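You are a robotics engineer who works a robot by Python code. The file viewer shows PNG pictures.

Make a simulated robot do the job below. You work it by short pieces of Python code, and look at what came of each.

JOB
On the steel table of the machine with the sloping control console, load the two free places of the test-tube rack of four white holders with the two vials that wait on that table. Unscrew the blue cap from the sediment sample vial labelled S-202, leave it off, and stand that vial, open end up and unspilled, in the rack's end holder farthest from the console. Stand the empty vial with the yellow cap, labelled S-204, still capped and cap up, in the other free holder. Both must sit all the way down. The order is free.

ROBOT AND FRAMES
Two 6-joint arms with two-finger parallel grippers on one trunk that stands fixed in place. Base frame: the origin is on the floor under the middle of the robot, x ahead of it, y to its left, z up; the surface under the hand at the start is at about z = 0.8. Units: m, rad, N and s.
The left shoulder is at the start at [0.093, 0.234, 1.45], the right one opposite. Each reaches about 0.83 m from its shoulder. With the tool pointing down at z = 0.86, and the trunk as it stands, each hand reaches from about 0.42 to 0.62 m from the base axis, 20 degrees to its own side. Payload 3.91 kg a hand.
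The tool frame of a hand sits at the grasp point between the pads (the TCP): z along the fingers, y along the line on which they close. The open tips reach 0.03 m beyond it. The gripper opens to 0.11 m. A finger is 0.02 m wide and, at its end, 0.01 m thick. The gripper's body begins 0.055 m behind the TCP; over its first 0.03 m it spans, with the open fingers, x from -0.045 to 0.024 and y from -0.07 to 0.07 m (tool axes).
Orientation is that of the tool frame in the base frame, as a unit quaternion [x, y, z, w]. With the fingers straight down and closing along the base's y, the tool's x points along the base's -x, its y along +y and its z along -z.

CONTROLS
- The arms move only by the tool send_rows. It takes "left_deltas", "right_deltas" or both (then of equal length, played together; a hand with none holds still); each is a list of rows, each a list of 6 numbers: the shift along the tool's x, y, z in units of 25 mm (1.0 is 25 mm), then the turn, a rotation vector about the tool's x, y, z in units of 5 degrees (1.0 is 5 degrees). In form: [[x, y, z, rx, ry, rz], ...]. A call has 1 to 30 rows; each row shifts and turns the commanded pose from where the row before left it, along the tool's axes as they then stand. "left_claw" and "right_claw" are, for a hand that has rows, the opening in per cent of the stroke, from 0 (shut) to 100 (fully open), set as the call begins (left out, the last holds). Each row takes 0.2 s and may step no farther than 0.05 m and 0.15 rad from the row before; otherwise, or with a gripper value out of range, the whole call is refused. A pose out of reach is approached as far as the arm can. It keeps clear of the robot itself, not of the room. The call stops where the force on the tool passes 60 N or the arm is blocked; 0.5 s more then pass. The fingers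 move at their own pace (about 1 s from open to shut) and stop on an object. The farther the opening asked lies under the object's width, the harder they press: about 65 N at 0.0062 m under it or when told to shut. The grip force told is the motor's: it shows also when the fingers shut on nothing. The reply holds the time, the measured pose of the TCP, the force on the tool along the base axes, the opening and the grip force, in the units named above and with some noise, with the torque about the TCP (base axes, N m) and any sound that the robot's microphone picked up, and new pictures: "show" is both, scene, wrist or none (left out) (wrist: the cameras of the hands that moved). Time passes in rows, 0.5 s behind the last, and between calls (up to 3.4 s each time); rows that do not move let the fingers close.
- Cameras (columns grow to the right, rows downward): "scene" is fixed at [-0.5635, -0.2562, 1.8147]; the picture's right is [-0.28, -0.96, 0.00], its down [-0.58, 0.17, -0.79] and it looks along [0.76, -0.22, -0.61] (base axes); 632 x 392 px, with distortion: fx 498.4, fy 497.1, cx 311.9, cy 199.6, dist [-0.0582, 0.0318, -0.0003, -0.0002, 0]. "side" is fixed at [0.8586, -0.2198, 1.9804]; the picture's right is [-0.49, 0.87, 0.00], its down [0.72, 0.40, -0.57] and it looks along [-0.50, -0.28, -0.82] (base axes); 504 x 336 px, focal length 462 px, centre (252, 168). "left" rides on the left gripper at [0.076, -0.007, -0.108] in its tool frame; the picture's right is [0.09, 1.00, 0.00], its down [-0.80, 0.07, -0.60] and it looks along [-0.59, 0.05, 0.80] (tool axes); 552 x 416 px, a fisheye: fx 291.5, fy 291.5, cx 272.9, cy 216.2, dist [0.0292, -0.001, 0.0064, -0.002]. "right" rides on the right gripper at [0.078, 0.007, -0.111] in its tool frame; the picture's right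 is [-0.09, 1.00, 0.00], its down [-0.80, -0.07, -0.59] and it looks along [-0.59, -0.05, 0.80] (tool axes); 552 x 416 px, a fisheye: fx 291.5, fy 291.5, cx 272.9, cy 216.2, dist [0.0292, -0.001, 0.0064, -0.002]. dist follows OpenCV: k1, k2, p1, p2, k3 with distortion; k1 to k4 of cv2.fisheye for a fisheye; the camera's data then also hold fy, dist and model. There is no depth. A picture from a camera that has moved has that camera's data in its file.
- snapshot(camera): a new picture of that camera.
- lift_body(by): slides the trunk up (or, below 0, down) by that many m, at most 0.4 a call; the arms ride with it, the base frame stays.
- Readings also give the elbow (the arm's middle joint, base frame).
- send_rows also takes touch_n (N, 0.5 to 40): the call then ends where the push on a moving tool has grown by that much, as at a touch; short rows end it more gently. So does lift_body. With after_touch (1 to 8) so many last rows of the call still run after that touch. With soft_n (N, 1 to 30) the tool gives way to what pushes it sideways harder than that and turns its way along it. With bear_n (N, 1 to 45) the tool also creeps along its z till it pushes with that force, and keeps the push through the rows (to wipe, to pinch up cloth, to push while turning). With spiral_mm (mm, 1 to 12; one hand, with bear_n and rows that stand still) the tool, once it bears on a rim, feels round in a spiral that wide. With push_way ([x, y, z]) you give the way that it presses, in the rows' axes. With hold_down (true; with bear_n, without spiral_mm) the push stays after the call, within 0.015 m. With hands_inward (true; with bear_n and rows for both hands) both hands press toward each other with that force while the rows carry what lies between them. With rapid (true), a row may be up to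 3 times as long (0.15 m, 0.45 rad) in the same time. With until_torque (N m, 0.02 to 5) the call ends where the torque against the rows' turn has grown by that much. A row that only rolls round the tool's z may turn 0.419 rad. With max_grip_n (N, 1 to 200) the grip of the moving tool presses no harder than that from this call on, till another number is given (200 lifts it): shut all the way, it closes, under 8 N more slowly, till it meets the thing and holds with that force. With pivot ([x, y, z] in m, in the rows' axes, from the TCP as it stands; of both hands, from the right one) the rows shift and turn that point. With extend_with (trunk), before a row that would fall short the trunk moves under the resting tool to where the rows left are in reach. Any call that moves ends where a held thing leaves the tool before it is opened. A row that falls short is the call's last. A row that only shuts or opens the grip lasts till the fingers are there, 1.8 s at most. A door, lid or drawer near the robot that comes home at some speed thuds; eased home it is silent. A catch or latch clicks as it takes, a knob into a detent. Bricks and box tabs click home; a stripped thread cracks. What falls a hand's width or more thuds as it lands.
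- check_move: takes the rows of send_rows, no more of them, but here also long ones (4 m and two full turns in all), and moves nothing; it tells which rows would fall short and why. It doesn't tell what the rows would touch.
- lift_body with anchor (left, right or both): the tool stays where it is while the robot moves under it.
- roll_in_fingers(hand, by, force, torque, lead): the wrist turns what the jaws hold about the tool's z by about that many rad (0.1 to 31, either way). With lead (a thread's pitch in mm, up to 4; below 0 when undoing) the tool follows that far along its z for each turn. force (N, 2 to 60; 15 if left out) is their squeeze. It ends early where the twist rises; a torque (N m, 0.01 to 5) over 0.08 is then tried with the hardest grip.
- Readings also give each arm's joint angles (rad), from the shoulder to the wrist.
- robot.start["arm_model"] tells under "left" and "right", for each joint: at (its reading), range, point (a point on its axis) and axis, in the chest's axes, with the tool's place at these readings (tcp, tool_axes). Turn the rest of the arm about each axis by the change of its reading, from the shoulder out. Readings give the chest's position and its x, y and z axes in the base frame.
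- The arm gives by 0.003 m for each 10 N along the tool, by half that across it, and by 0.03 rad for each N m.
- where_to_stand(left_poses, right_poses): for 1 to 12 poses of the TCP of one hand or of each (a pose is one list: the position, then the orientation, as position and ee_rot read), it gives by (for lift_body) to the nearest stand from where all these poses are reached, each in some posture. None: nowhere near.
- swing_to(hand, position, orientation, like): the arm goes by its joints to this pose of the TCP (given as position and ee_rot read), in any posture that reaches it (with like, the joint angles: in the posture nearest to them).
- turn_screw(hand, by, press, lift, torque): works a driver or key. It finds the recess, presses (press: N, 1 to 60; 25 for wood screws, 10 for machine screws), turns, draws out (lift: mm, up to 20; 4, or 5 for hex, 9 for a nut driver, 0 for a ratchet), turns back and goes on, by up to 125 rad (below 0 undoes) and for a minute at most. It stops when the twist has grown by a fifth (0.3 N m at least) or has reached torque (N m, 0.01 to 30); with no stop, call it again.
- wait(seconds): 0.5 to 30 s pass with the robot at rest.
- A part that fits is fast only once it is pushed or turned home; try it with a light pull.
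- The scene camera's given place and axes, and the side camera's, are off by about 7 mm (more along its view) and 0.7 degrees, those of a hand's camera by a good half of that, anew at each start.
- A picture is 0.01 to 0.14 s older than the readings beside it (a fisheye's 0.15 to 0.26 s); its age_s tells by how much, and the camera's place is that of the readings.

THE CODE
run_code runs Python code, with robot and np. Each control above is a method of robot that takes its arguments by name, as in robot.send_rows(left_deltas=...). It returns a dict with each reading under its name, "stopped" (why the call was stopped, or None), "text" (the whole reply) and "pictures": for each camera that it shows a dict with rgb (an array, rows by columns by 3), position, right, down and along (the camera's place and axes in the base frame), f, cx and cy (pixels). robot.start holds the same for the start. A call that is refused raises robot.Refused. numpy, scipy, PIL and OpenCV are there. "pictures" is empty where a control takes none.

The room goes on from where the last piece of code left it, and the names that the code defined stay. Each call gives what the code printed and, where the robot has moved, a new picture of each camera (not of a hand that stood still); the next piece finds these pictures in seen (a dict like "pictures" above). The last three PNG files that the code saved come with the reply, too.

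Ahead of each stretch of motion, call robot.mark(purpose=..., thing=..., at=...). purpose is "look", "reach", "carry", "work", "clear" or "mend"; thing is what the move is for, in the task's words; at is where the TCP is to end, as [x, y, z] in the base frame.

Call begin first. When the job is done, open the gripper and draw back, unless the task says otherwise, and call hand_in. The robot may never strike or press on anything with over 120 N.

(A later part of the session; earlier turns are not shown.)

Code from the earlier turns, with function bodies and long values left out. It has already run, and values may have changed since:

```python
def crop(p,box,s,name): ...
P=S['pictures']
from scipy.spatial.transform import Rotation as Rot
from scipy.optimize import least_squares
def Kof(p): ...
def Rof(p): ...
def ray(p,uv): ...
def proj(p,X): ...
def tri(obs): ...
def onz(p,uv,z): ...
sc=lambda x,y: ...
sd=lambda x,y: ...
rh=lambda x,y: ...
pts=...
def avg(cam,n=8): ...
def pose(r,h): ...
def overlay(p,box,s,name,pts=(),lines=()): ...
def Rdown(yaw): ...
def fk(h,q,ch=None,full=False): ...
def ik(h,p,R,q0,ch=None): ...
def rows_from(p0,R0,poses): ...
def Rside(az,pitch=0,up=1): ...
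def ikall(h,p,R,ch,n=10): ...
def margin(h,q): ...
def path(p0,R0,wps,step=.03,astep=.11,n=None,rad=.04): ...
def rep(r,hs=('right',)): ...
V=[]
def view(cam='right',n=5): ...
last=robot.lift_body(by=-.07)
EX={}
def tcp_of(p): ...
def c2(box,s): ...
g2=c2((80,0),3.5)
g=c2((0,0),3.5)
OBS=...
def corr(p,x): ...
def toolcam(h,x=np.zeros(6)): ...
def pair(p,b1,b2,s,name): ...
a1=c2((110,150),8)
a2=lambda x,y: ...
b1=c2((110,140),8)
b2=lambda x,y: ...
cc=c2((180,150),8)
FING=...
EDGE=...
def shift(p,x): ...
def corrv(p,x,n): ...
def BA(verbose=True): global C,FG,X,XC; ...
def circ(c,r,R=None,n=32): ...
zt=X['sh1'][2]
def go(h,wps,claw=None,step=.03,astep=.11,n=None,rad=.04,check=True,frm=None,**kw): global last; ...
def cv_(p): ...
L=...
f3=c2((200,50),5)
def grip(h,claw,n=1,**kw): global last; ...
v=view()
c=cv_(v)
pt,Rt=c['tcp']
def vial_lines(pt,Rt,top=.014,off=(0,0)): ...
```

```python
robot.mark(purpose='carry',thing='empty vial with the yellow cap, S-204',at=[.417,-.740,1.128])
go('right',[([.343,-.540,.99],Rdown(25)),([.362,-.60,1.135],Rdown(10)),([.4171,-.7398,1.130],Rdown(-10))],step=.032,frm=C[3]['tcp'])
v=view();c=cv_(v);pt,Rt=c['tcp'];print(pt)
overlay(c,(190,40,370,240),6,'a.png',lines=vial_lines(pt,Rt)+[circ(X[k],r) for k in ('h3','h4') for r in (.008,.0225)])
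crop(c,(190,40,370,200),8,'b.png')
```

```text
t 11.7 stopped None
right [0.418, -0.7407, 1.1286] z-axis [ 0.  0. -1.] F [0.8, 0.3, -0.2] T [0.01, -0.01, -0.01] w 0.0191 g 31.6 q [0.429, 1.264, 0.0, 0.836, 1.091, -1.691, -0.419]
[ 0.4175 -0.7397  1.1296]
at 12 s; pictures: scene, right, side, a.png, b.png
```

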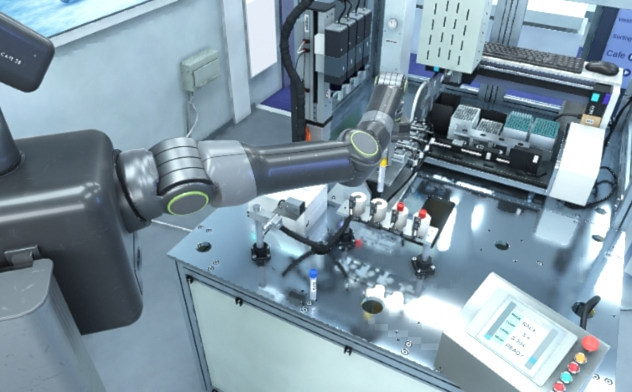

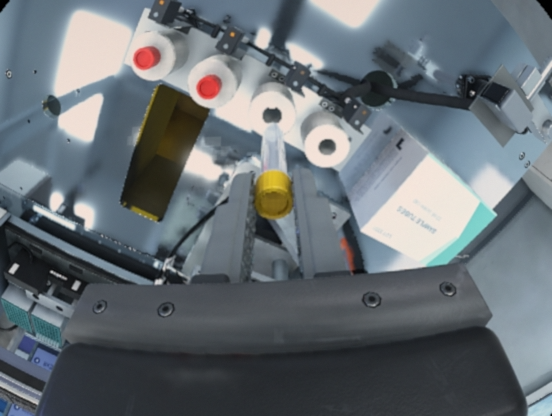

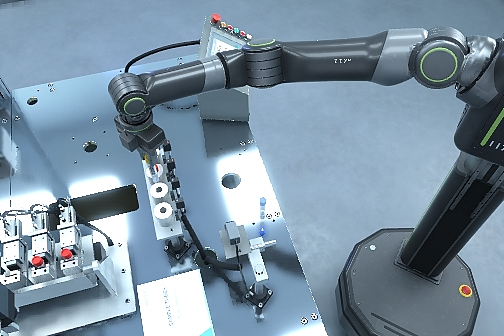

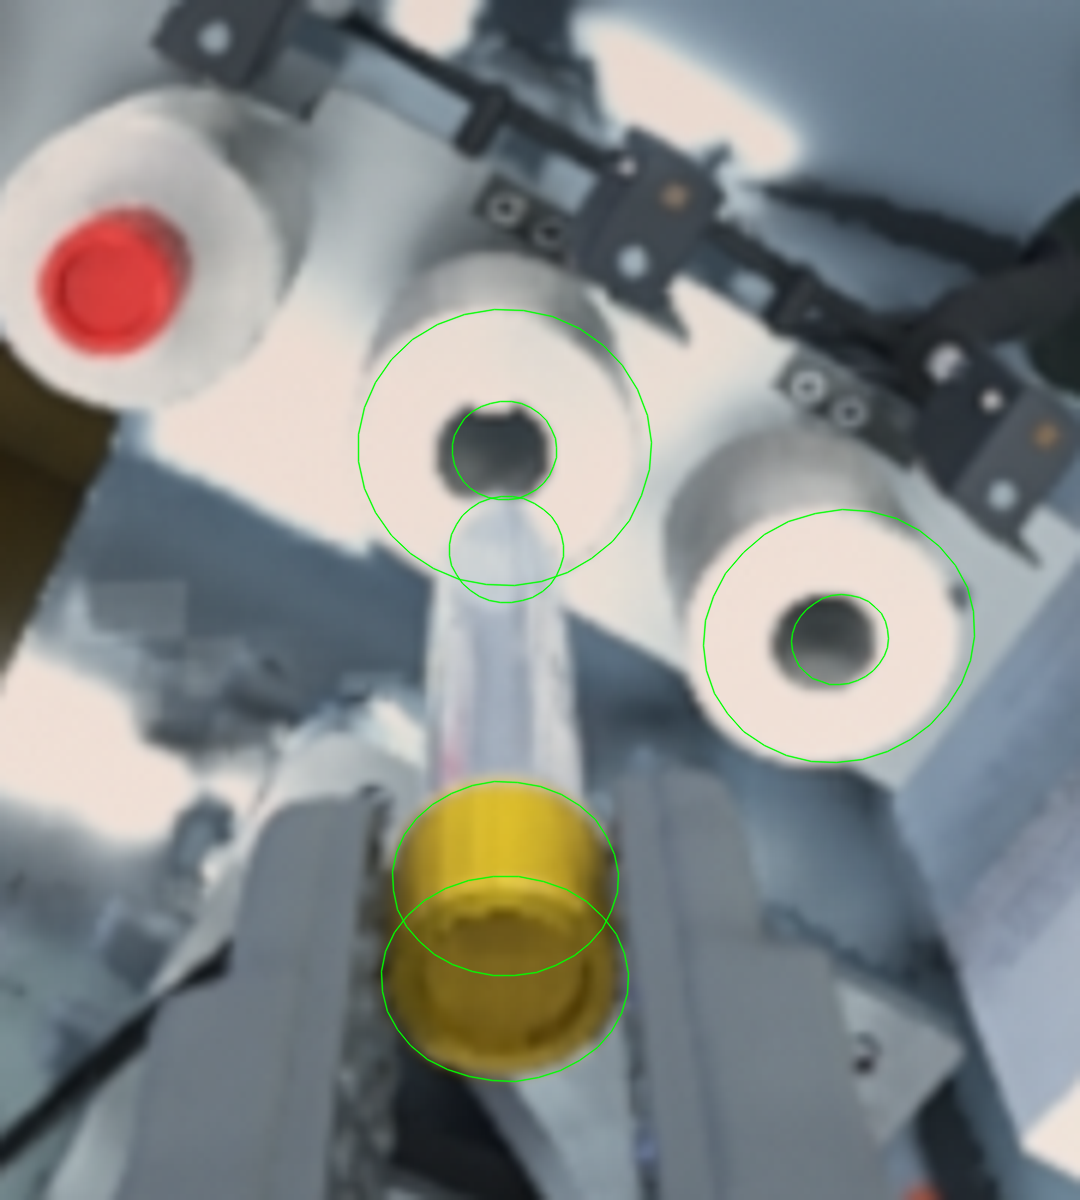

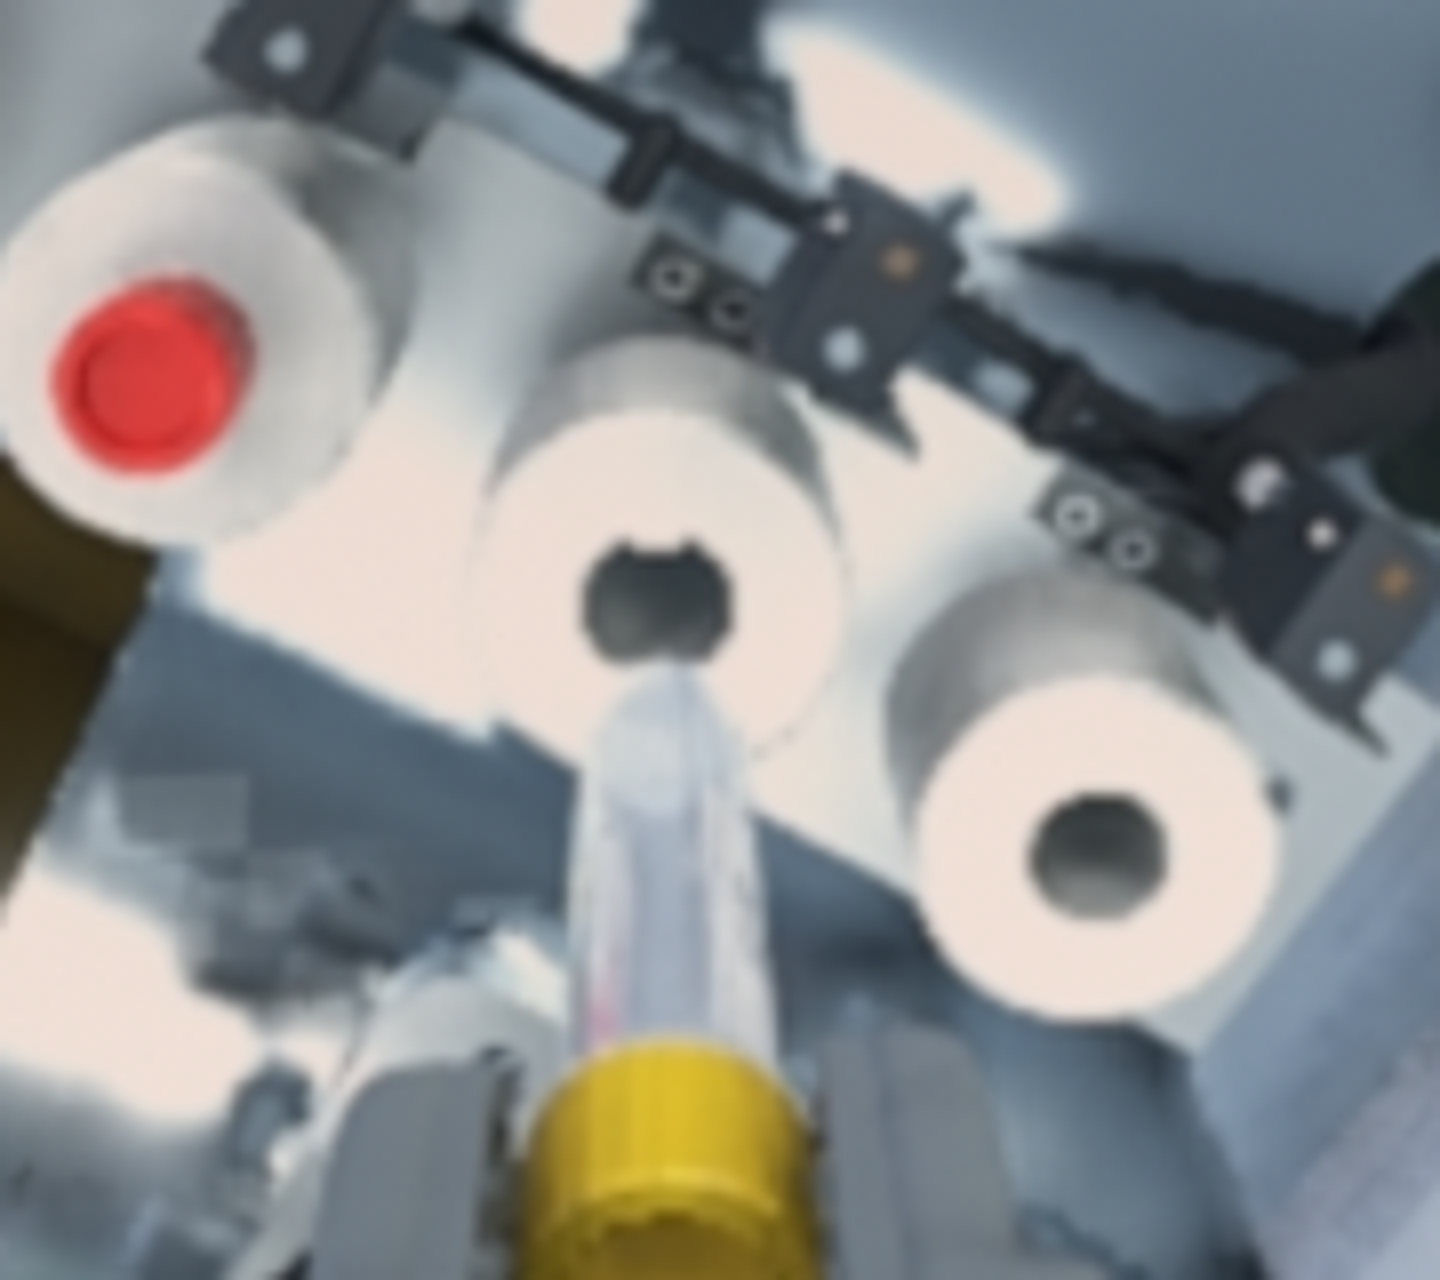

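```python
f5=c2((190,40),8)
OBS['h3'].append((5,f5(658,604)));OBS['h4'].append((5,f5(1099,855)));OBS['red2'].append((5,f5(143,386)));OBS['red1'].append((5,(144.3,58.3)))
BA()
for k,uv in (('h3',f5(658,604)),('h4',f5(1099,855))):
    w=onz(C[5],uv,X[k][2]);pt,Rt=C[5]['tcp'];print(k,w,Rt.inv().apply(w-pt))
T=toolcam('right',XC['right']);f4=c2((200,90),7)
print('bottom',onz(T,f4(510,291),.116),'top',onz(T,f4(516,790),.015))
sd5=avg('side',6);sc5=avg('scene',6)
def with_(c,p): q=dict(c);q['rgb']=p['rgb'];return q
overlay(with_(C['scene'],sc5),(345,140,425,240),10,'a.png',lines=vial_lines(pt,Rt)+[circ(X[k],r) for k in ('h3','h4') for r in (.0225,)])
```

```text
cost 119.51791169176451 139 max 3.163448924182087
{'right': array([0.0007, 0.0004, 0.0077, 0.0026, 0.0013, 0.0027]), 'left': array([ 0.0065,  0.0013, -0.0095, -0.0059, -0.0005, -0.0065])} [0.0005 0.0003 0.0015 0.0018 0.0024 0.0021] [0.0305 0.0095 0.0096 0.0004] [0.0015 0.0001 0.0003 0.0002]
yellow [ 0.3468 -0.5327  0.8999] [0.0008 0.0004 0.0019]
blue [ 0.2804 -0.5102  0.9001] [0.0006 0.0005 0.0019]
bolt1 [ 0.248  -0.478   0.7989] [0.0008 0.0007 0.0021]
bolt2 [ 0.2654 -0.4959  0.7989] [0.0007 0.0006 0.0021]
sh1 [ 0.3089 -0.5233  0.7986] [0.0008 0.0006 0.0022]
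sh2 [ 0.3142 -0.4904  0.7986] [0.0008 0.0007 0.0022]
b4 [ 0.6645 -0.696   0.8167] [0.0017 0.0011 0.0024]
b5 [ 0.5013 -0.6538  0.8113] [0.0043 0.0022 0.0059]
red1 [ 0.3292 -0.8284  0.986 ] [0.0009 0.0011 0.0021]
red2 [ 0.3735 -0.7849  0.9861] [0.0009 0.0009 0.0021]
h3 [ 0.4174 -0.7413  0.9685] [0.0009 0.0007 0.0019]
post [ 0.4856 -0.4117  0.9773] [0.0013 0.0008 0.0021]
hole [ 0.2118 -0.6536  0.7985] [0.0009 0.0009 0.0023]
h4 [ 0.4617 -0.6972  0.9685] [0.001  0.0007 0.002 ]
b6 [ 0.4672 -0.2622  0.7988] [0.0013 0.0013 0.0021]
0 [ 0.3222 -0.485   1.1775] [-0.002   0.0021 -1.    ]
1 [ 0.3212 -0.486   1.1071] [-0.0045 -0.0004 -1.    ]
2 [ 0.3451 -0.5325  0.988 ] [-0.0042 -0.0012 -1.    ]
3 [ 0.3456 -0.5321  0.9159] [ 0.0024 -0.0021 -1.    ]
4 [ 0.3472 -0.5318  0.9163] [ 0.0017  0.0034 -1.    ]
5 [ 0.4178 -0.7395  1.1292] [ 0.0019  0.001  -1.    ]
h3 [ 0.4175 -0.7412  0.9685] [ 0.0003 -0.002   0.1607]
h4 [ 0.4617 -0.6974  0.9685] [-0.0356  0.0489  0.1608]
bottom [ 0.0003 -0.0011  0.116 ] top [ 0.     -0.0002  0.015 ]
at 12 s; pictures: a.png
```

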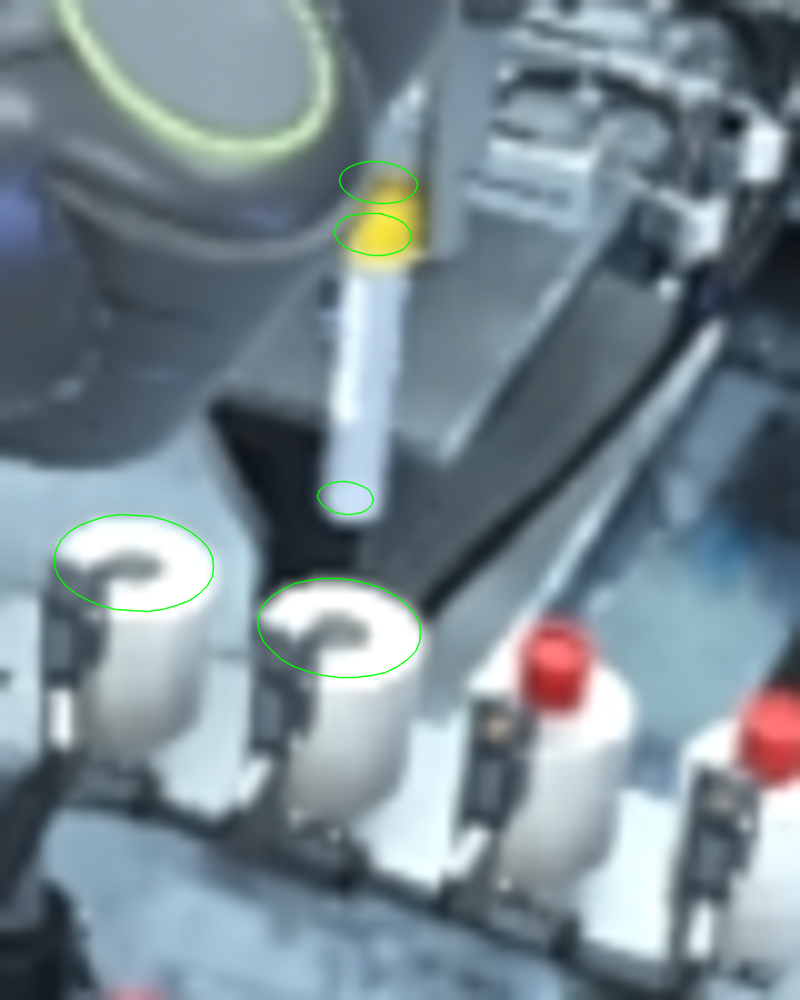

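```python
def tcp_for(bottom_w,yaw,bt,tp):
    R=Rdown(yaw);ax=R.apply(np.array(bt)-np.array(tp));ax/=np.linalg.norm(ax)
    R=Rot.from_rotvec(np.cross(ax,[0,0,-1.]))*R
    return np.array(bottom_w)-R.apply(bt),R
bt=np.array([.0003,-.001,.116]);tp=np.array([0,-.0003,.015])
H3=np.array([.4175,-.7412,.9685]);H4=np.array([.4617,-.6974,.9685])
tg=tcp_for(H3+[0,0,.005],-10,bt,tp);print(tg[0])
robot.mark(purpose='carry',thing='empty vial with the yellow cap, S-204',at=tg[0].tolist())
go('right',[tg],step=.014,frm=C[5]['tcp'])
v=view();c=cv_(v);pt,Rt=c['tcp'];print(pt)
crop(c,(230,80,370,200),10,'b.png')
```

```text
[ 0.4175 -0.741   1.0895]
t 13.8 stopped None
right [0.4176, -0.7401, 1.0898] z-axis [ 0.0049  0.0096 -0.9999] F [0.2, 0.2, -0.4] T [0.0, -0.01, 0.0] w 0.0191 g 32.1 q [0.415, 1.208, 0.0, 0.78, 1.065, -1.625, -0.452]
[ 0.4174 -0.7392  1.0902]
at 14 s; pictures: scene, right, side, b.png
```

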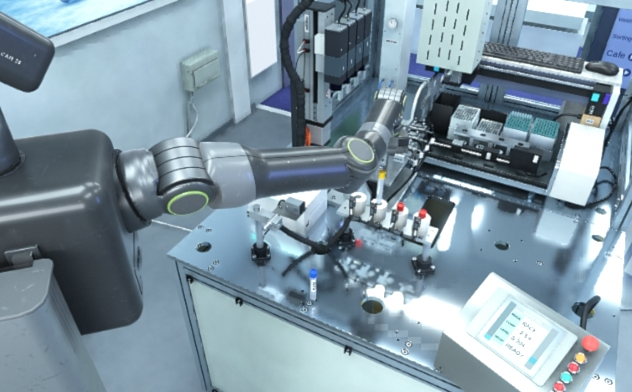

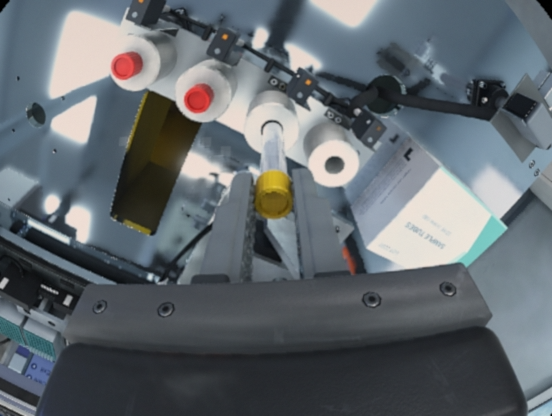

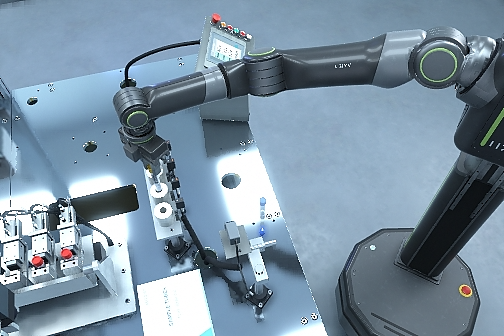

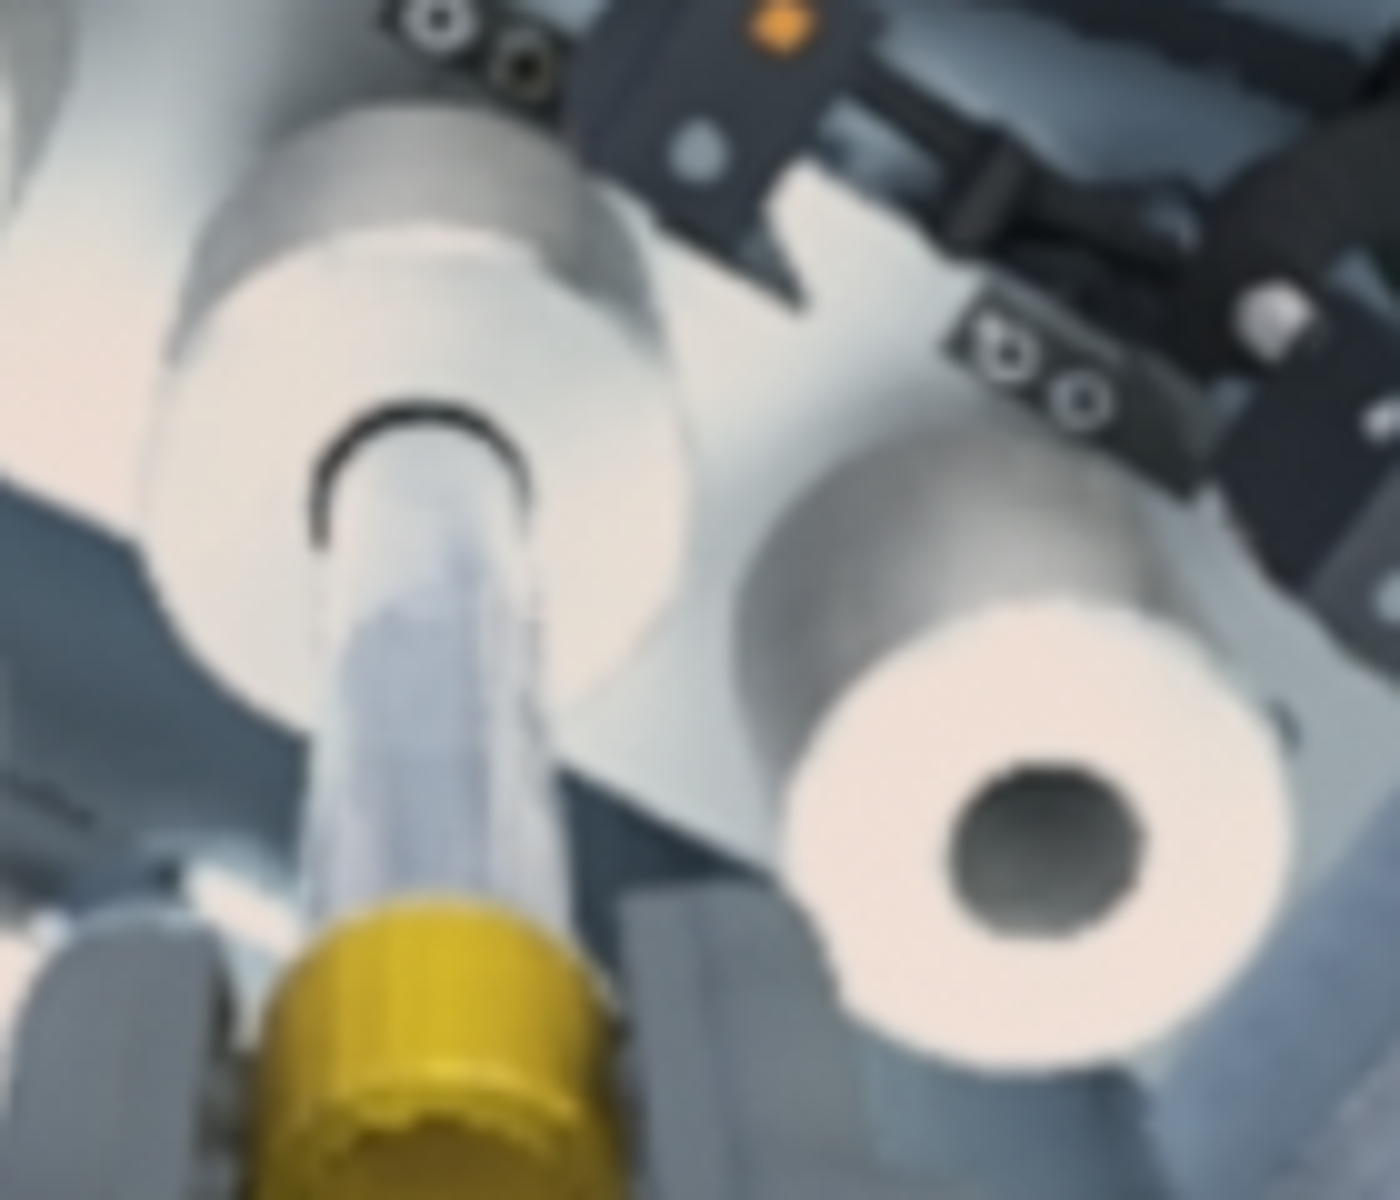

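```python
f6=c2((230,80),10)
OBS['h3'].append((6,f6(421,502)));OBS['h4'].append((6,f6(1046,851)))
def down(h,R,d,n,first=(0,0,0),**kw):
    global last
    r=R.inv().apply([0,0,-d/n])/.025
    rows=[list(r+(np.array(first)/.025 if i==0 else 0))+[0,0,0] for i in range(n)]
    t=robot.check_move(**{h+'_deltas':rows})['text']
    if 'every row' not in t: raise RuntimeError(t)
    last=robot.send_rows(**{h+'_deltas':rows},**kw);rep(last,(h,));return last
robot.mark(purpose='carry',thing='empty vial with the yellow cap, S-204',at=[.4175,-.741,1.03])
down('right',tg[1],.086,29,first=(-.0003,-.0006,0),touch_n=4)
print(last['text'])
v=view();crop(v,(200,80,400,280),6,'b.png')
```

```text
t 20.0 stopped None
right [0.4196, -0.7423, 1.0017] z-axis [ 0.005   0.0116 -0.9999] F [-0.2, 0.3, -0.5] T [0.02, 0.01, 0.0] w 0.0191 g 32.0 q [0.485, 1.068, 0.0, 0.52, 0.941, -1.445, -0.59]
time: 20.0
left_position: [0.6413, 0.2332, 1.0425]
left_ee_rot: [0.0, 1.0, 0.001, -0.001]
left_ft_force: [-0.1, 0.0, -0.5]
left_torque: [0.01, -0.02, 0.01]
left_width: 0.11
left_grip_force: 0.1
left_joint angles: [0.806, 0.182, 0.0, 1.133, 0.215, -1.918, 0.126]
left_elbow: [0.3589, 0.2668, 1.1535]
right_position: [0.4196, -0.7423, 1.0017]
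right_ee_rot: [0.087, 0.996, 0.006, 0.002]
right_ft_force: [-0.2, 0.3, -0.5]
right_torque: [0.02, 0.01, 0.0]
right_width: 0.0191
right_grip_force: 32.0
right_joint angles: [0.485, 1.068, 0.0, 0.52, 0.941, -1.445, -0.59]
right_elbow: [0.2151, -0.531, 1.2443]
right joints allow a turn about the tool's z of: [3.491, -2.269]
trunk travel left (down, up): [-0.87, 0.07]
chest position: [0.0061, -0.0041, 1.3741]
chest axes: [[1.0, 0.0001, -0.0043], [0.0, 1.0, 0.0021], [0.0043, -0.0021, 1.0]]
at 20 s; pictures: scene, right, side, b.png
```

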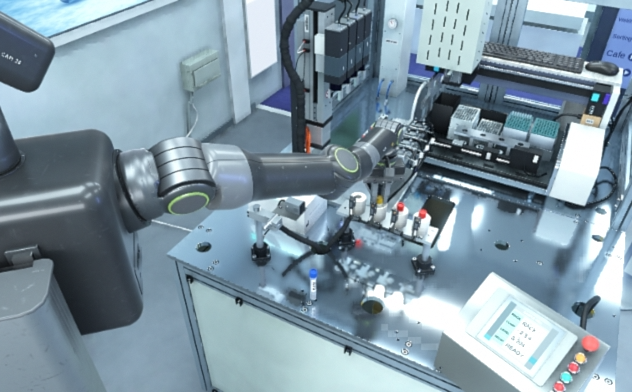

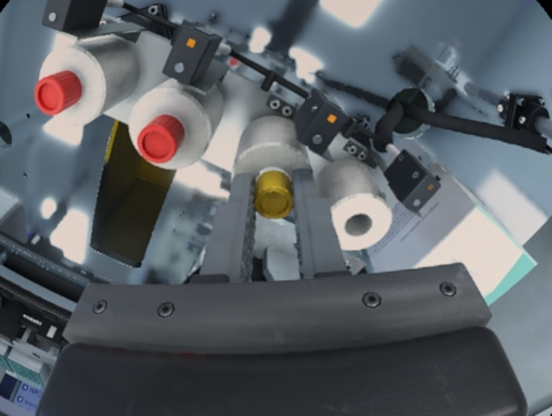

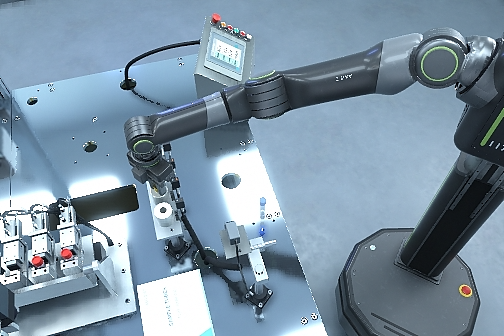

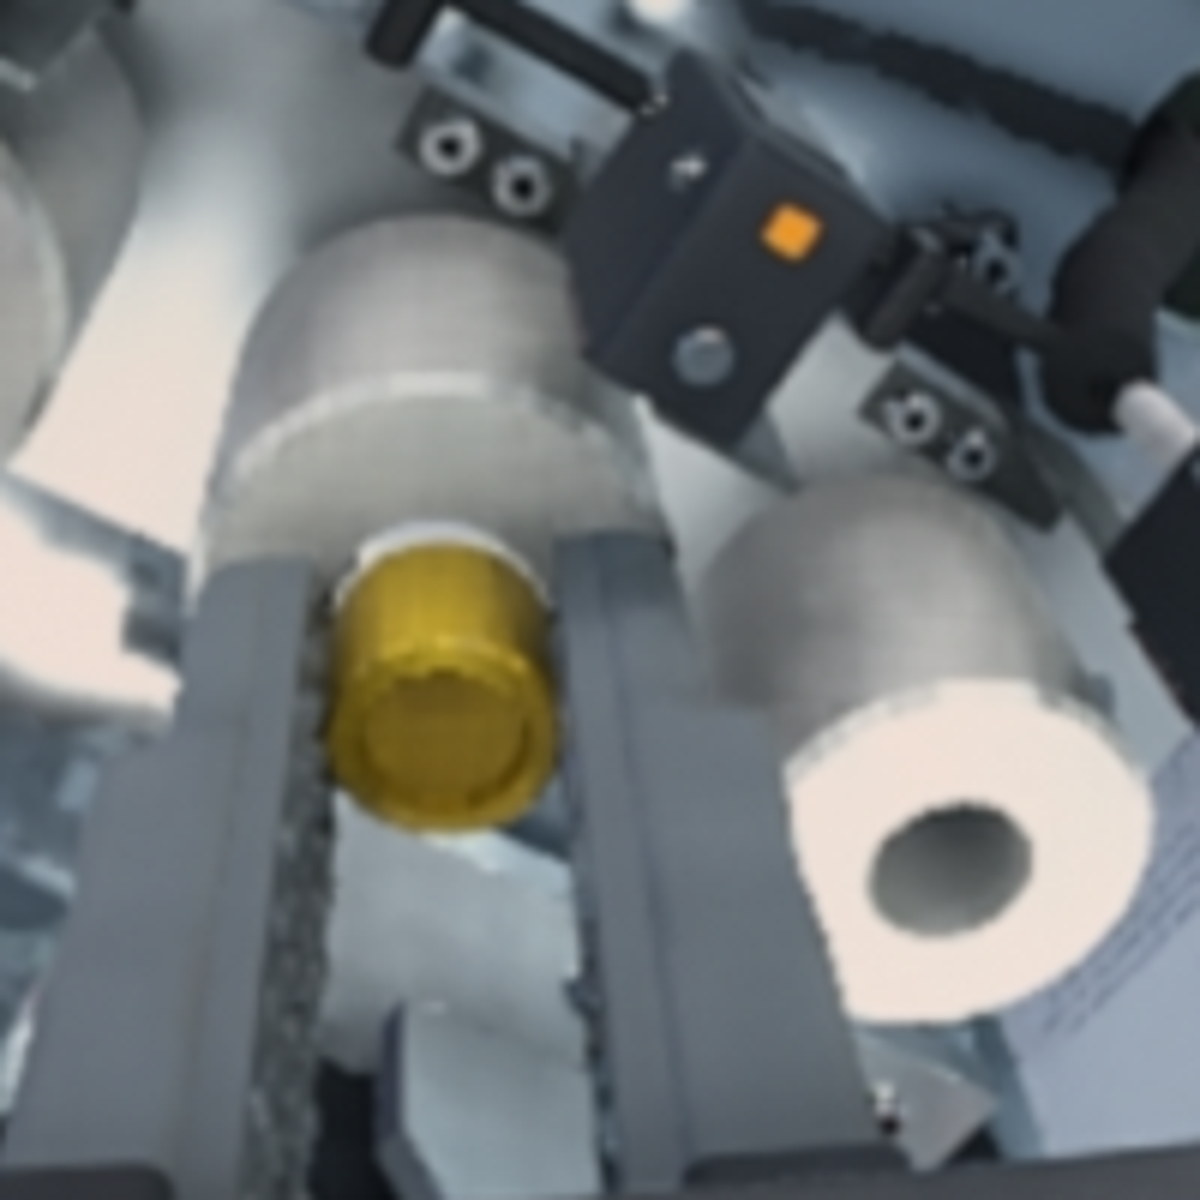

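```python
robot.mark(purpose='carry',thing='empty vial with the yellow cap, S-204',at=[.4185,-.742,.998])
down('right',tg[1],.005,5,touch_n=2.5)
v=view();crop(v,(200,80,400,280),6,'b.png');print(cv_(v)['tcp'][0],cv_(V[-2])['tcp'][0])
```

```text
t 21.2 stopped stopped in row 3 (right hand): the force on the tool changed by as much as was asked; the commanded pose now lies on the row's line, as far along as the tool got
right [0.4191, -0.7413, 1.0001] z-axis [ 0.0049  0.0096 -0.9999] F [-0.3, -0.1, -0.4] T [-0.07, 0.0, 0.02] w 0.0191 g 31.7 q [0.475, 1.068, 0.0, 0.536, 0.946, -1.445, -0.581]
[ 0.4178 -0.7398  1.0017] [ 0.4191 -0.741   1.0033]
at 21 s; pictures: scene, side, b.png
```

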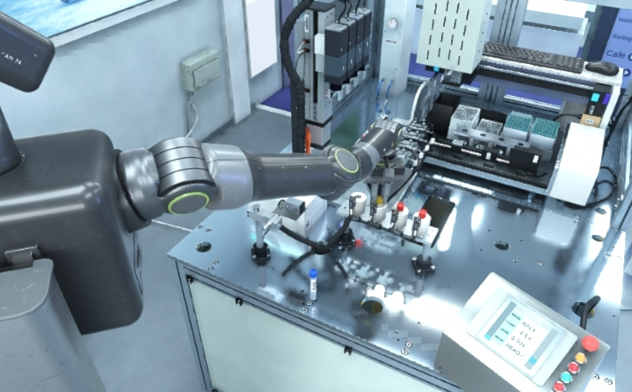

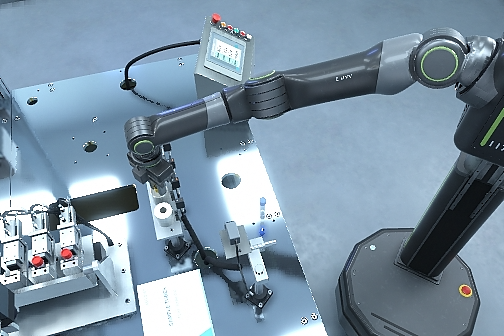

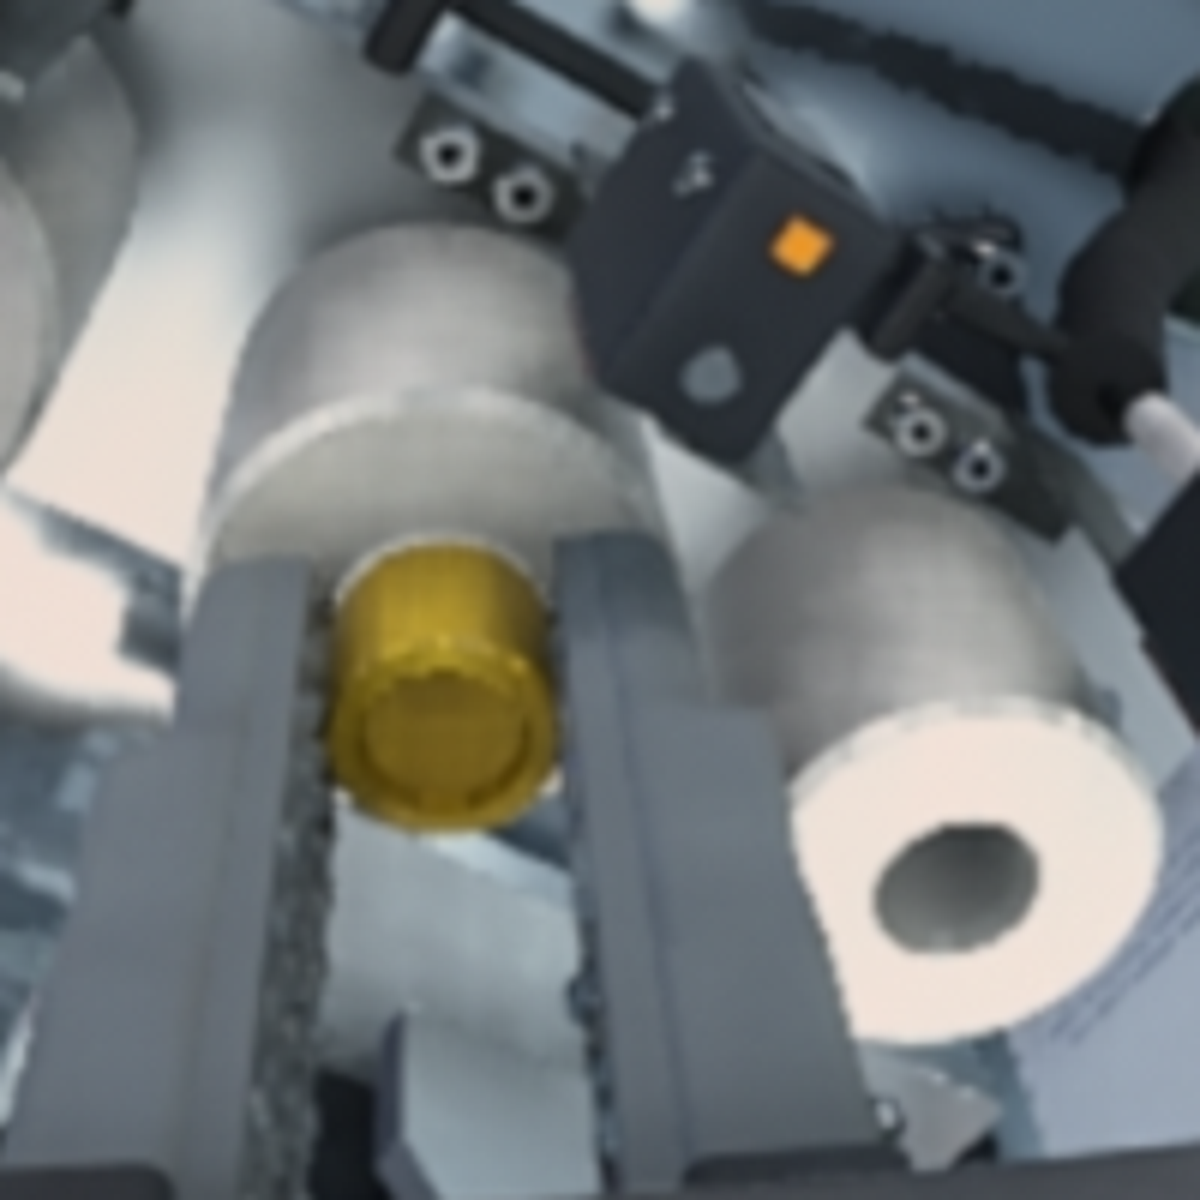

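```python
robot.mark(purpose='clear',thing='empty vial with the yellow cap, S-204',at=[.4185,-.741,1.0])
grip('right',32)
v=view();crop(v,(200,80,400,280),6,'b.png');crop(v,(20,20,240,200),6,'a.png')
```

```text
t 21.9 stopped None
right [0.4192, -0.7415, 1.0003] z-axis [ 0.0029  0.0098 -0.9999] F [0.0, 0.7, 0.5] T [0.02, 0.0, 0.04] w 0.0352 g 0.0 q [0.482, 1.068, 0.0, 0.525, 0.942, -1.445, -0.588]
at 22 s; pictures: scene, right, side, b.png, a.png
```

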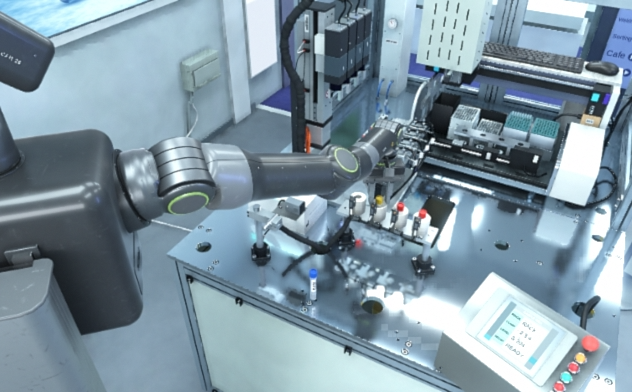

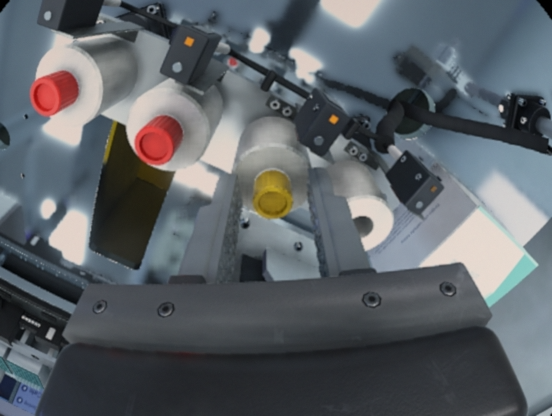

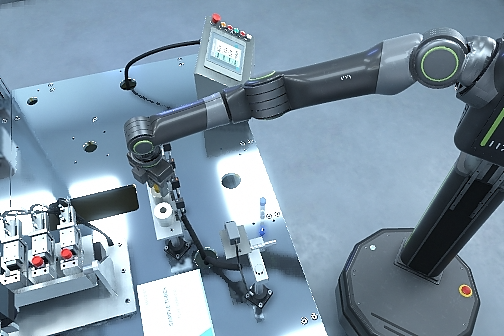

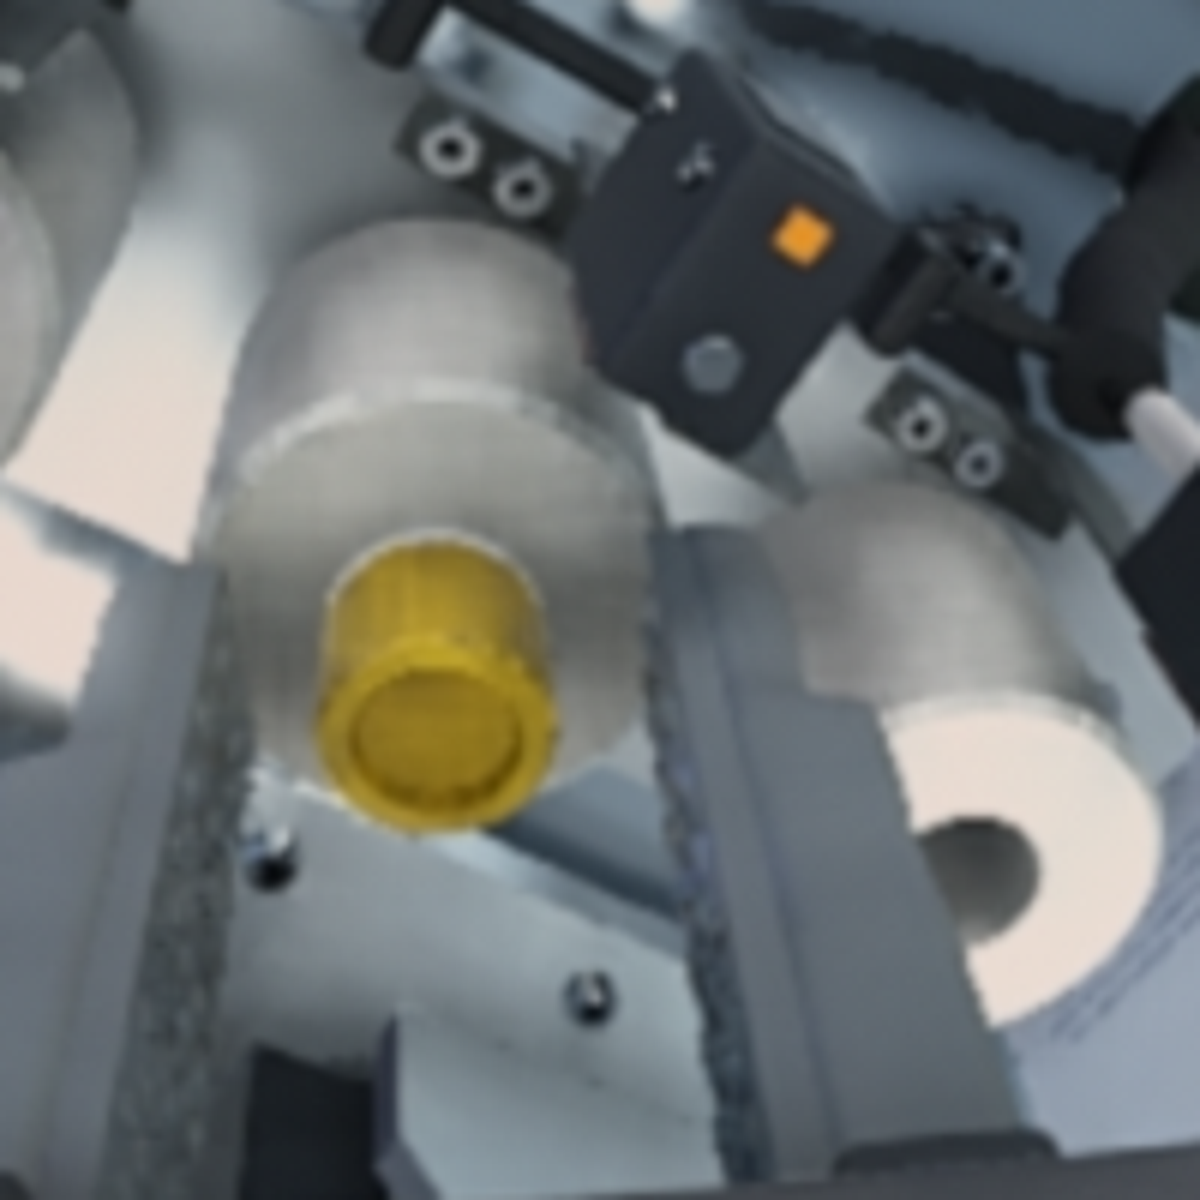

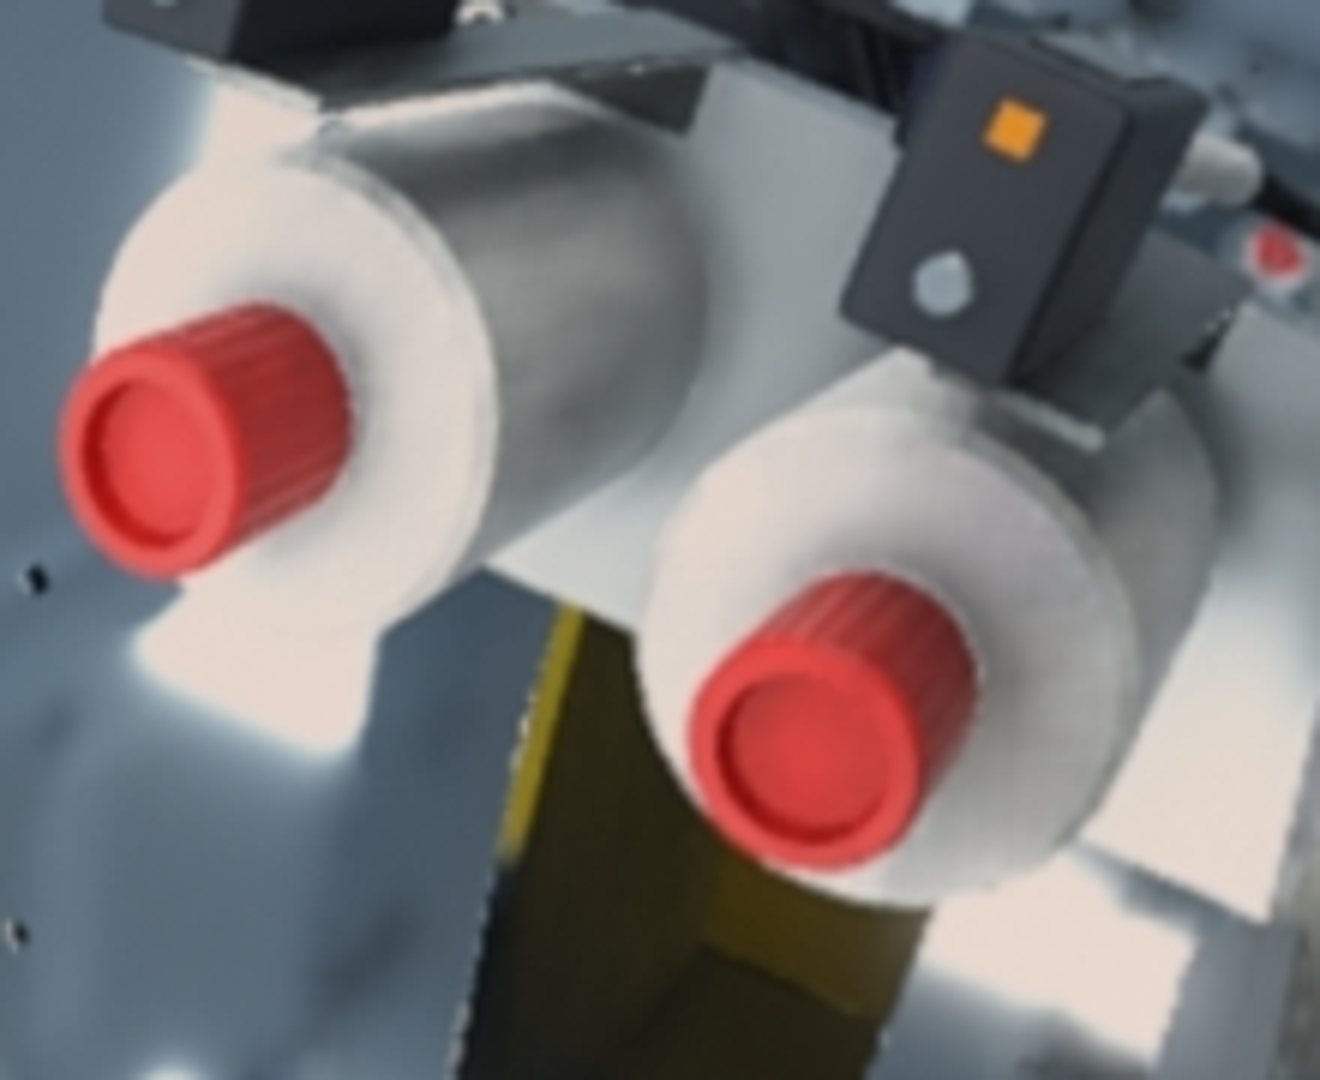

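```python
ch=np.array(last['chest position']);res=[]
for x in (.36,.38,.40,.42,.44):
  for y in (-.12,-.135,-.15,-.165,-.18):
    for z in (.86,.87,.88,.89):
      qa,ea=ik('right',[x,y,z+.06],Rdown(0),[0,0,0,1.5,0,-1.6,0],ch)
      qb,eb=ik('right',[x,y,z+.08],Rdown(0),qa,ch)
      for az in (-80,-90):
        ql,el=ik('left',[x,y+.008,z],Rside(az),[0.1,-.26,0,1.,1.3,-1.5,1.1],ch)
        if max(ea,eb,el)<2e-4: res.append((min(margin('right',qa),margin('right',qb),margin('left',ql),(ql[3]-.2)/5),x,y,z,az,np.round(qb,2),np.round(ql,2)))
res.sort(key=lambda r:-r[0])
for r in res[:12]: print(r)
f7=c2((200,80),6);f9=c2((20,20),6)
OBS['h4']+=[(7,f7(950,870)),(8,f7(957,888))]
OBS['red1'].append((9,f9(150,462)));OBS['red2'].append((9,f9(806,756)))
OBS['scr1']=[(5,f5(675,276)),(6,f6(438,17)),(7,f7(449,146)),(8,f7(448,153)),(9,f7(450,148))]
OBS['scr2']=[(5,f5(1133,549)),(6,f6(1081,399)),(7,f7(972,456)),(8,f7(979,467)),(9,f7(979,462))]
OBS['led3']=[(5,f5(899,261)),(6,f6(783,22)),(7,f7(792,232)),(8,f7(801,245)),(9,f7(803,237))]
BA()
print('yellow top at red height',onz(C[9],f7(437,738),X['red2'][2]))
```

```text
(np.float64(0.07790182270761603), 0.42, -0.135, 0.86, -80, array([ 0.13, -0.31,  0.  ,  1.81, -0.33, -1.93, -0.04]), array([ 0.26, -0.27,  0.  ,  0.63,  1.58, -1.18,  0.85]))
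(np.float64(0.06965367820709129), 0.44, -0.12, 0.86, -80, array([ 0.19, -0.32,  0.  ,  1.73, -0.33, -1.91, -0.  ]), array([ 0.33, -0.23,  0.  ,  0.55,  1.63, -1.19,  0.83]))
(np.float64(0.06701316725013323), 0.38, -0.15, 0.86, -80, array([ 0.01, -0.33,  0.  ,  1.95, -0.36, -1.94, -0.13]), array([ 0.12, -0.32,  0.  ,  0.77,  1.48, -1.18,  0.88]))
(np.float64(0.06701316725013323), 0.38, -0.15, 0.86, -90, array([ 0.01, -0.33,  0.  ,  1.95, -0.36, -1.94, -0.13]), array([ 0.25, -0.29,  0.  ,  0.62,  1.44, -1.29,  0.88]))
(np.float64(0.06447159489545129), 0.44, -0.12, 0.87, -80, array([ 0.2 , -0.32,  0.  ,  1.76, -0.33, -1.94, -0.01]), array([ 0.29, -0.24,  0.  ,  0.65,  1.58, -1.19,  0.9 ]))
(np.float64(0.062121814938218334), 0.4, -0.15, 0.86, -80, array([ 0.07, -0.3 ,  0.  ,  1.89, -0.32, -1.95, -0.08]), array([ 0.2 , -0.31,  0.  ,  0.68,  1.53, -1.17,  0.85]))
(np.float64(0.0600980246341547), 0.42, -0.15, 0.86, -80, array([ 0.13, -0.26,  0.  ,  1.83, -0.28, -1.95, -0.04]), array([ 0.29, -0.29,  0.  ,  0.57,  1.59, -1.15,  0.81]))
(np.float64(0.0594122801217114), 0.36, -0.165, 0.86, -90, array([-0.05, -0.31,  0.  ,  2.02, -0.34, -1.95, -0.16]), array([ 0.19, -0.33,  0.  ,  0.68,  1.4 , -1.28,  0.88]))
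(np.float64(0.05741479362016363), 0.4, -0.15, 0.86, -90, array([ 0.07, -0.3 ,  0.  ,  1.89, -0.32, -1.95, -0.08]), array([ 0.35, -0.27,  0.  ,  0.49,  1.51, -1.28,  0.82]))
(np.float64(0.05728253512434419), 0.44, -0.135, 0.86, -80, array([ 0.19, -0.27,  0.  ,  1.75, -0.28, -1.93, -0.  ]), array([ 0.36, -0.25,  0.  ,  0.49,  1.65, -1.17,  0.79]))
(np.float64(0.0531582517580137), 0.4, -0.135, 0.86, -80, array([ 0.07, -0.35,  0.  ,  1.88, -0.37, -1.92, -0.09]), array([ 0.18, -0.28,  0.  ,  0.73,  1.52, -1.19,  0.88]))
(np.float64(0.0531582517580137), 0.4, -0.135, 0.86, -90, array([ 0.07, -0.35,  0.  ,  1.88, -0.37, -1.92, -0.09]), array([ 0.32, -0.25,  0.  ,  0.55,  1.5 , -1.31,  0.86]))
cost 145.17310920502055 184 max 3.16668691701134
{'right': array([0.0008, 0.0004, 0.0077, 0.0025, 0.0006, 0.002 ]), 'left': array([ 0.0065,  0.0013, -0.0095, -0.0059, -0.0005, -0.0065])} [0.0005 0.0003 0.0015 0.0016 0.0022 0.0019] [0.0305 0.0095 0.0096 0.0004] [0.0015 0.0001 0.0003 0.0002]
yellow [ 0.347  -0.5327  0.8997] [0.0007 0.0004 0.0019]
blue [ 0.2806 -0.5102  0.8998] [0.0006 0.0005 0.0019]
bolt1 [ 0.2482 -0.478   0.7987] [0.0008 0.0006 0.002 ]
bolt2 [ 0.2656 -0.4958  0.7987] [0.0007 0.0006 0.002 ]
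sh1 [ 0.3091 -0.5232  0.7983] [0.0007 0.0005 0.0022]
sh2 [ 0.3144 -0.4903  0.7984] [0.0008 0.0006 0.0022]
b4 [ 0.6651 -0.6957  0.8165] [0.0015 0.001  0.0023]
b5 [ 0.5018 -0.6537  0.8111] [0.0043 0.0022 0.0058]
red1 [ 0.3298 -0.8285  0.9862] [0.0006 0.0008 0.0019]
red2 [ 0.374  -0.7849  0.9858] [0.0006 0.0006 0.0019]
h3 [ 0.418  -0.7412  0.9679] [0.0007 0.0004 0.0017]
post [ 0.4859 -0.4114  0.977 ] [0.0013 0.0008 0.002 ]
hole [ 0.2121 -0.6536  0.7982] [0.0008 0.0008 0.0022]
h4 [ 0.4621 -0.6971  0.9678] [0.0008 0.0004 0.0017]
b6 [ 0.4673 -0.2618  0.7986] [0.0012 0.0012 0.002 ]
scr1 [ 0.3873 -0.7308  0.9271] [0.0012 0.0005 0.0049]
scr2 [ 0.4387 -0.6807  0.9233] [0.0013 0.0006 0.0029]
led3 [ 0.3813 -0.7064  0.9952] [0.0008 0.0004 0.0026]
0 [ 0.3222 -0.4849  1.1775] [-0.0023  0.0021 -1.    ]
1 [ 0.3212 -0.4859  1.1071] [-0.0046 -0.0003 -1.    ]
2 [ 0.3452 -0.5324  0.988 ] [-0.0042 -0.0012 -1.    ]
3 [ 0.3457 -0.532   0.9158] [ 0.0025 -0.0021 -1.    ]
4 [ 0.3472 -0.5318  0.9163] [ 0.0017  0.0034 -1.    ]
5 [ 0.4181 -0.7395  1.1292] [ 0.0018  0.001  -1.    ]
6 [ 0.4173 -0.7405  1.0898] [ 0.0032  0.0106 -0.9999]
7 [ 0.4187 -0.7405  1.0033] [ 0.002   0.0123 -0.9999]
8 [ 0.4184 -0.7405  1.0009] [ 0.0045  0.0117 -0.9999]
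9 [ 0.4187 -0.7408  1.0012] [ 0.0037  0.0133 -0.9999]
yellow top at red height [ 0.419  -0.7413  0.9858]
at 22 s; pictures: none, as the robot has not moved
```

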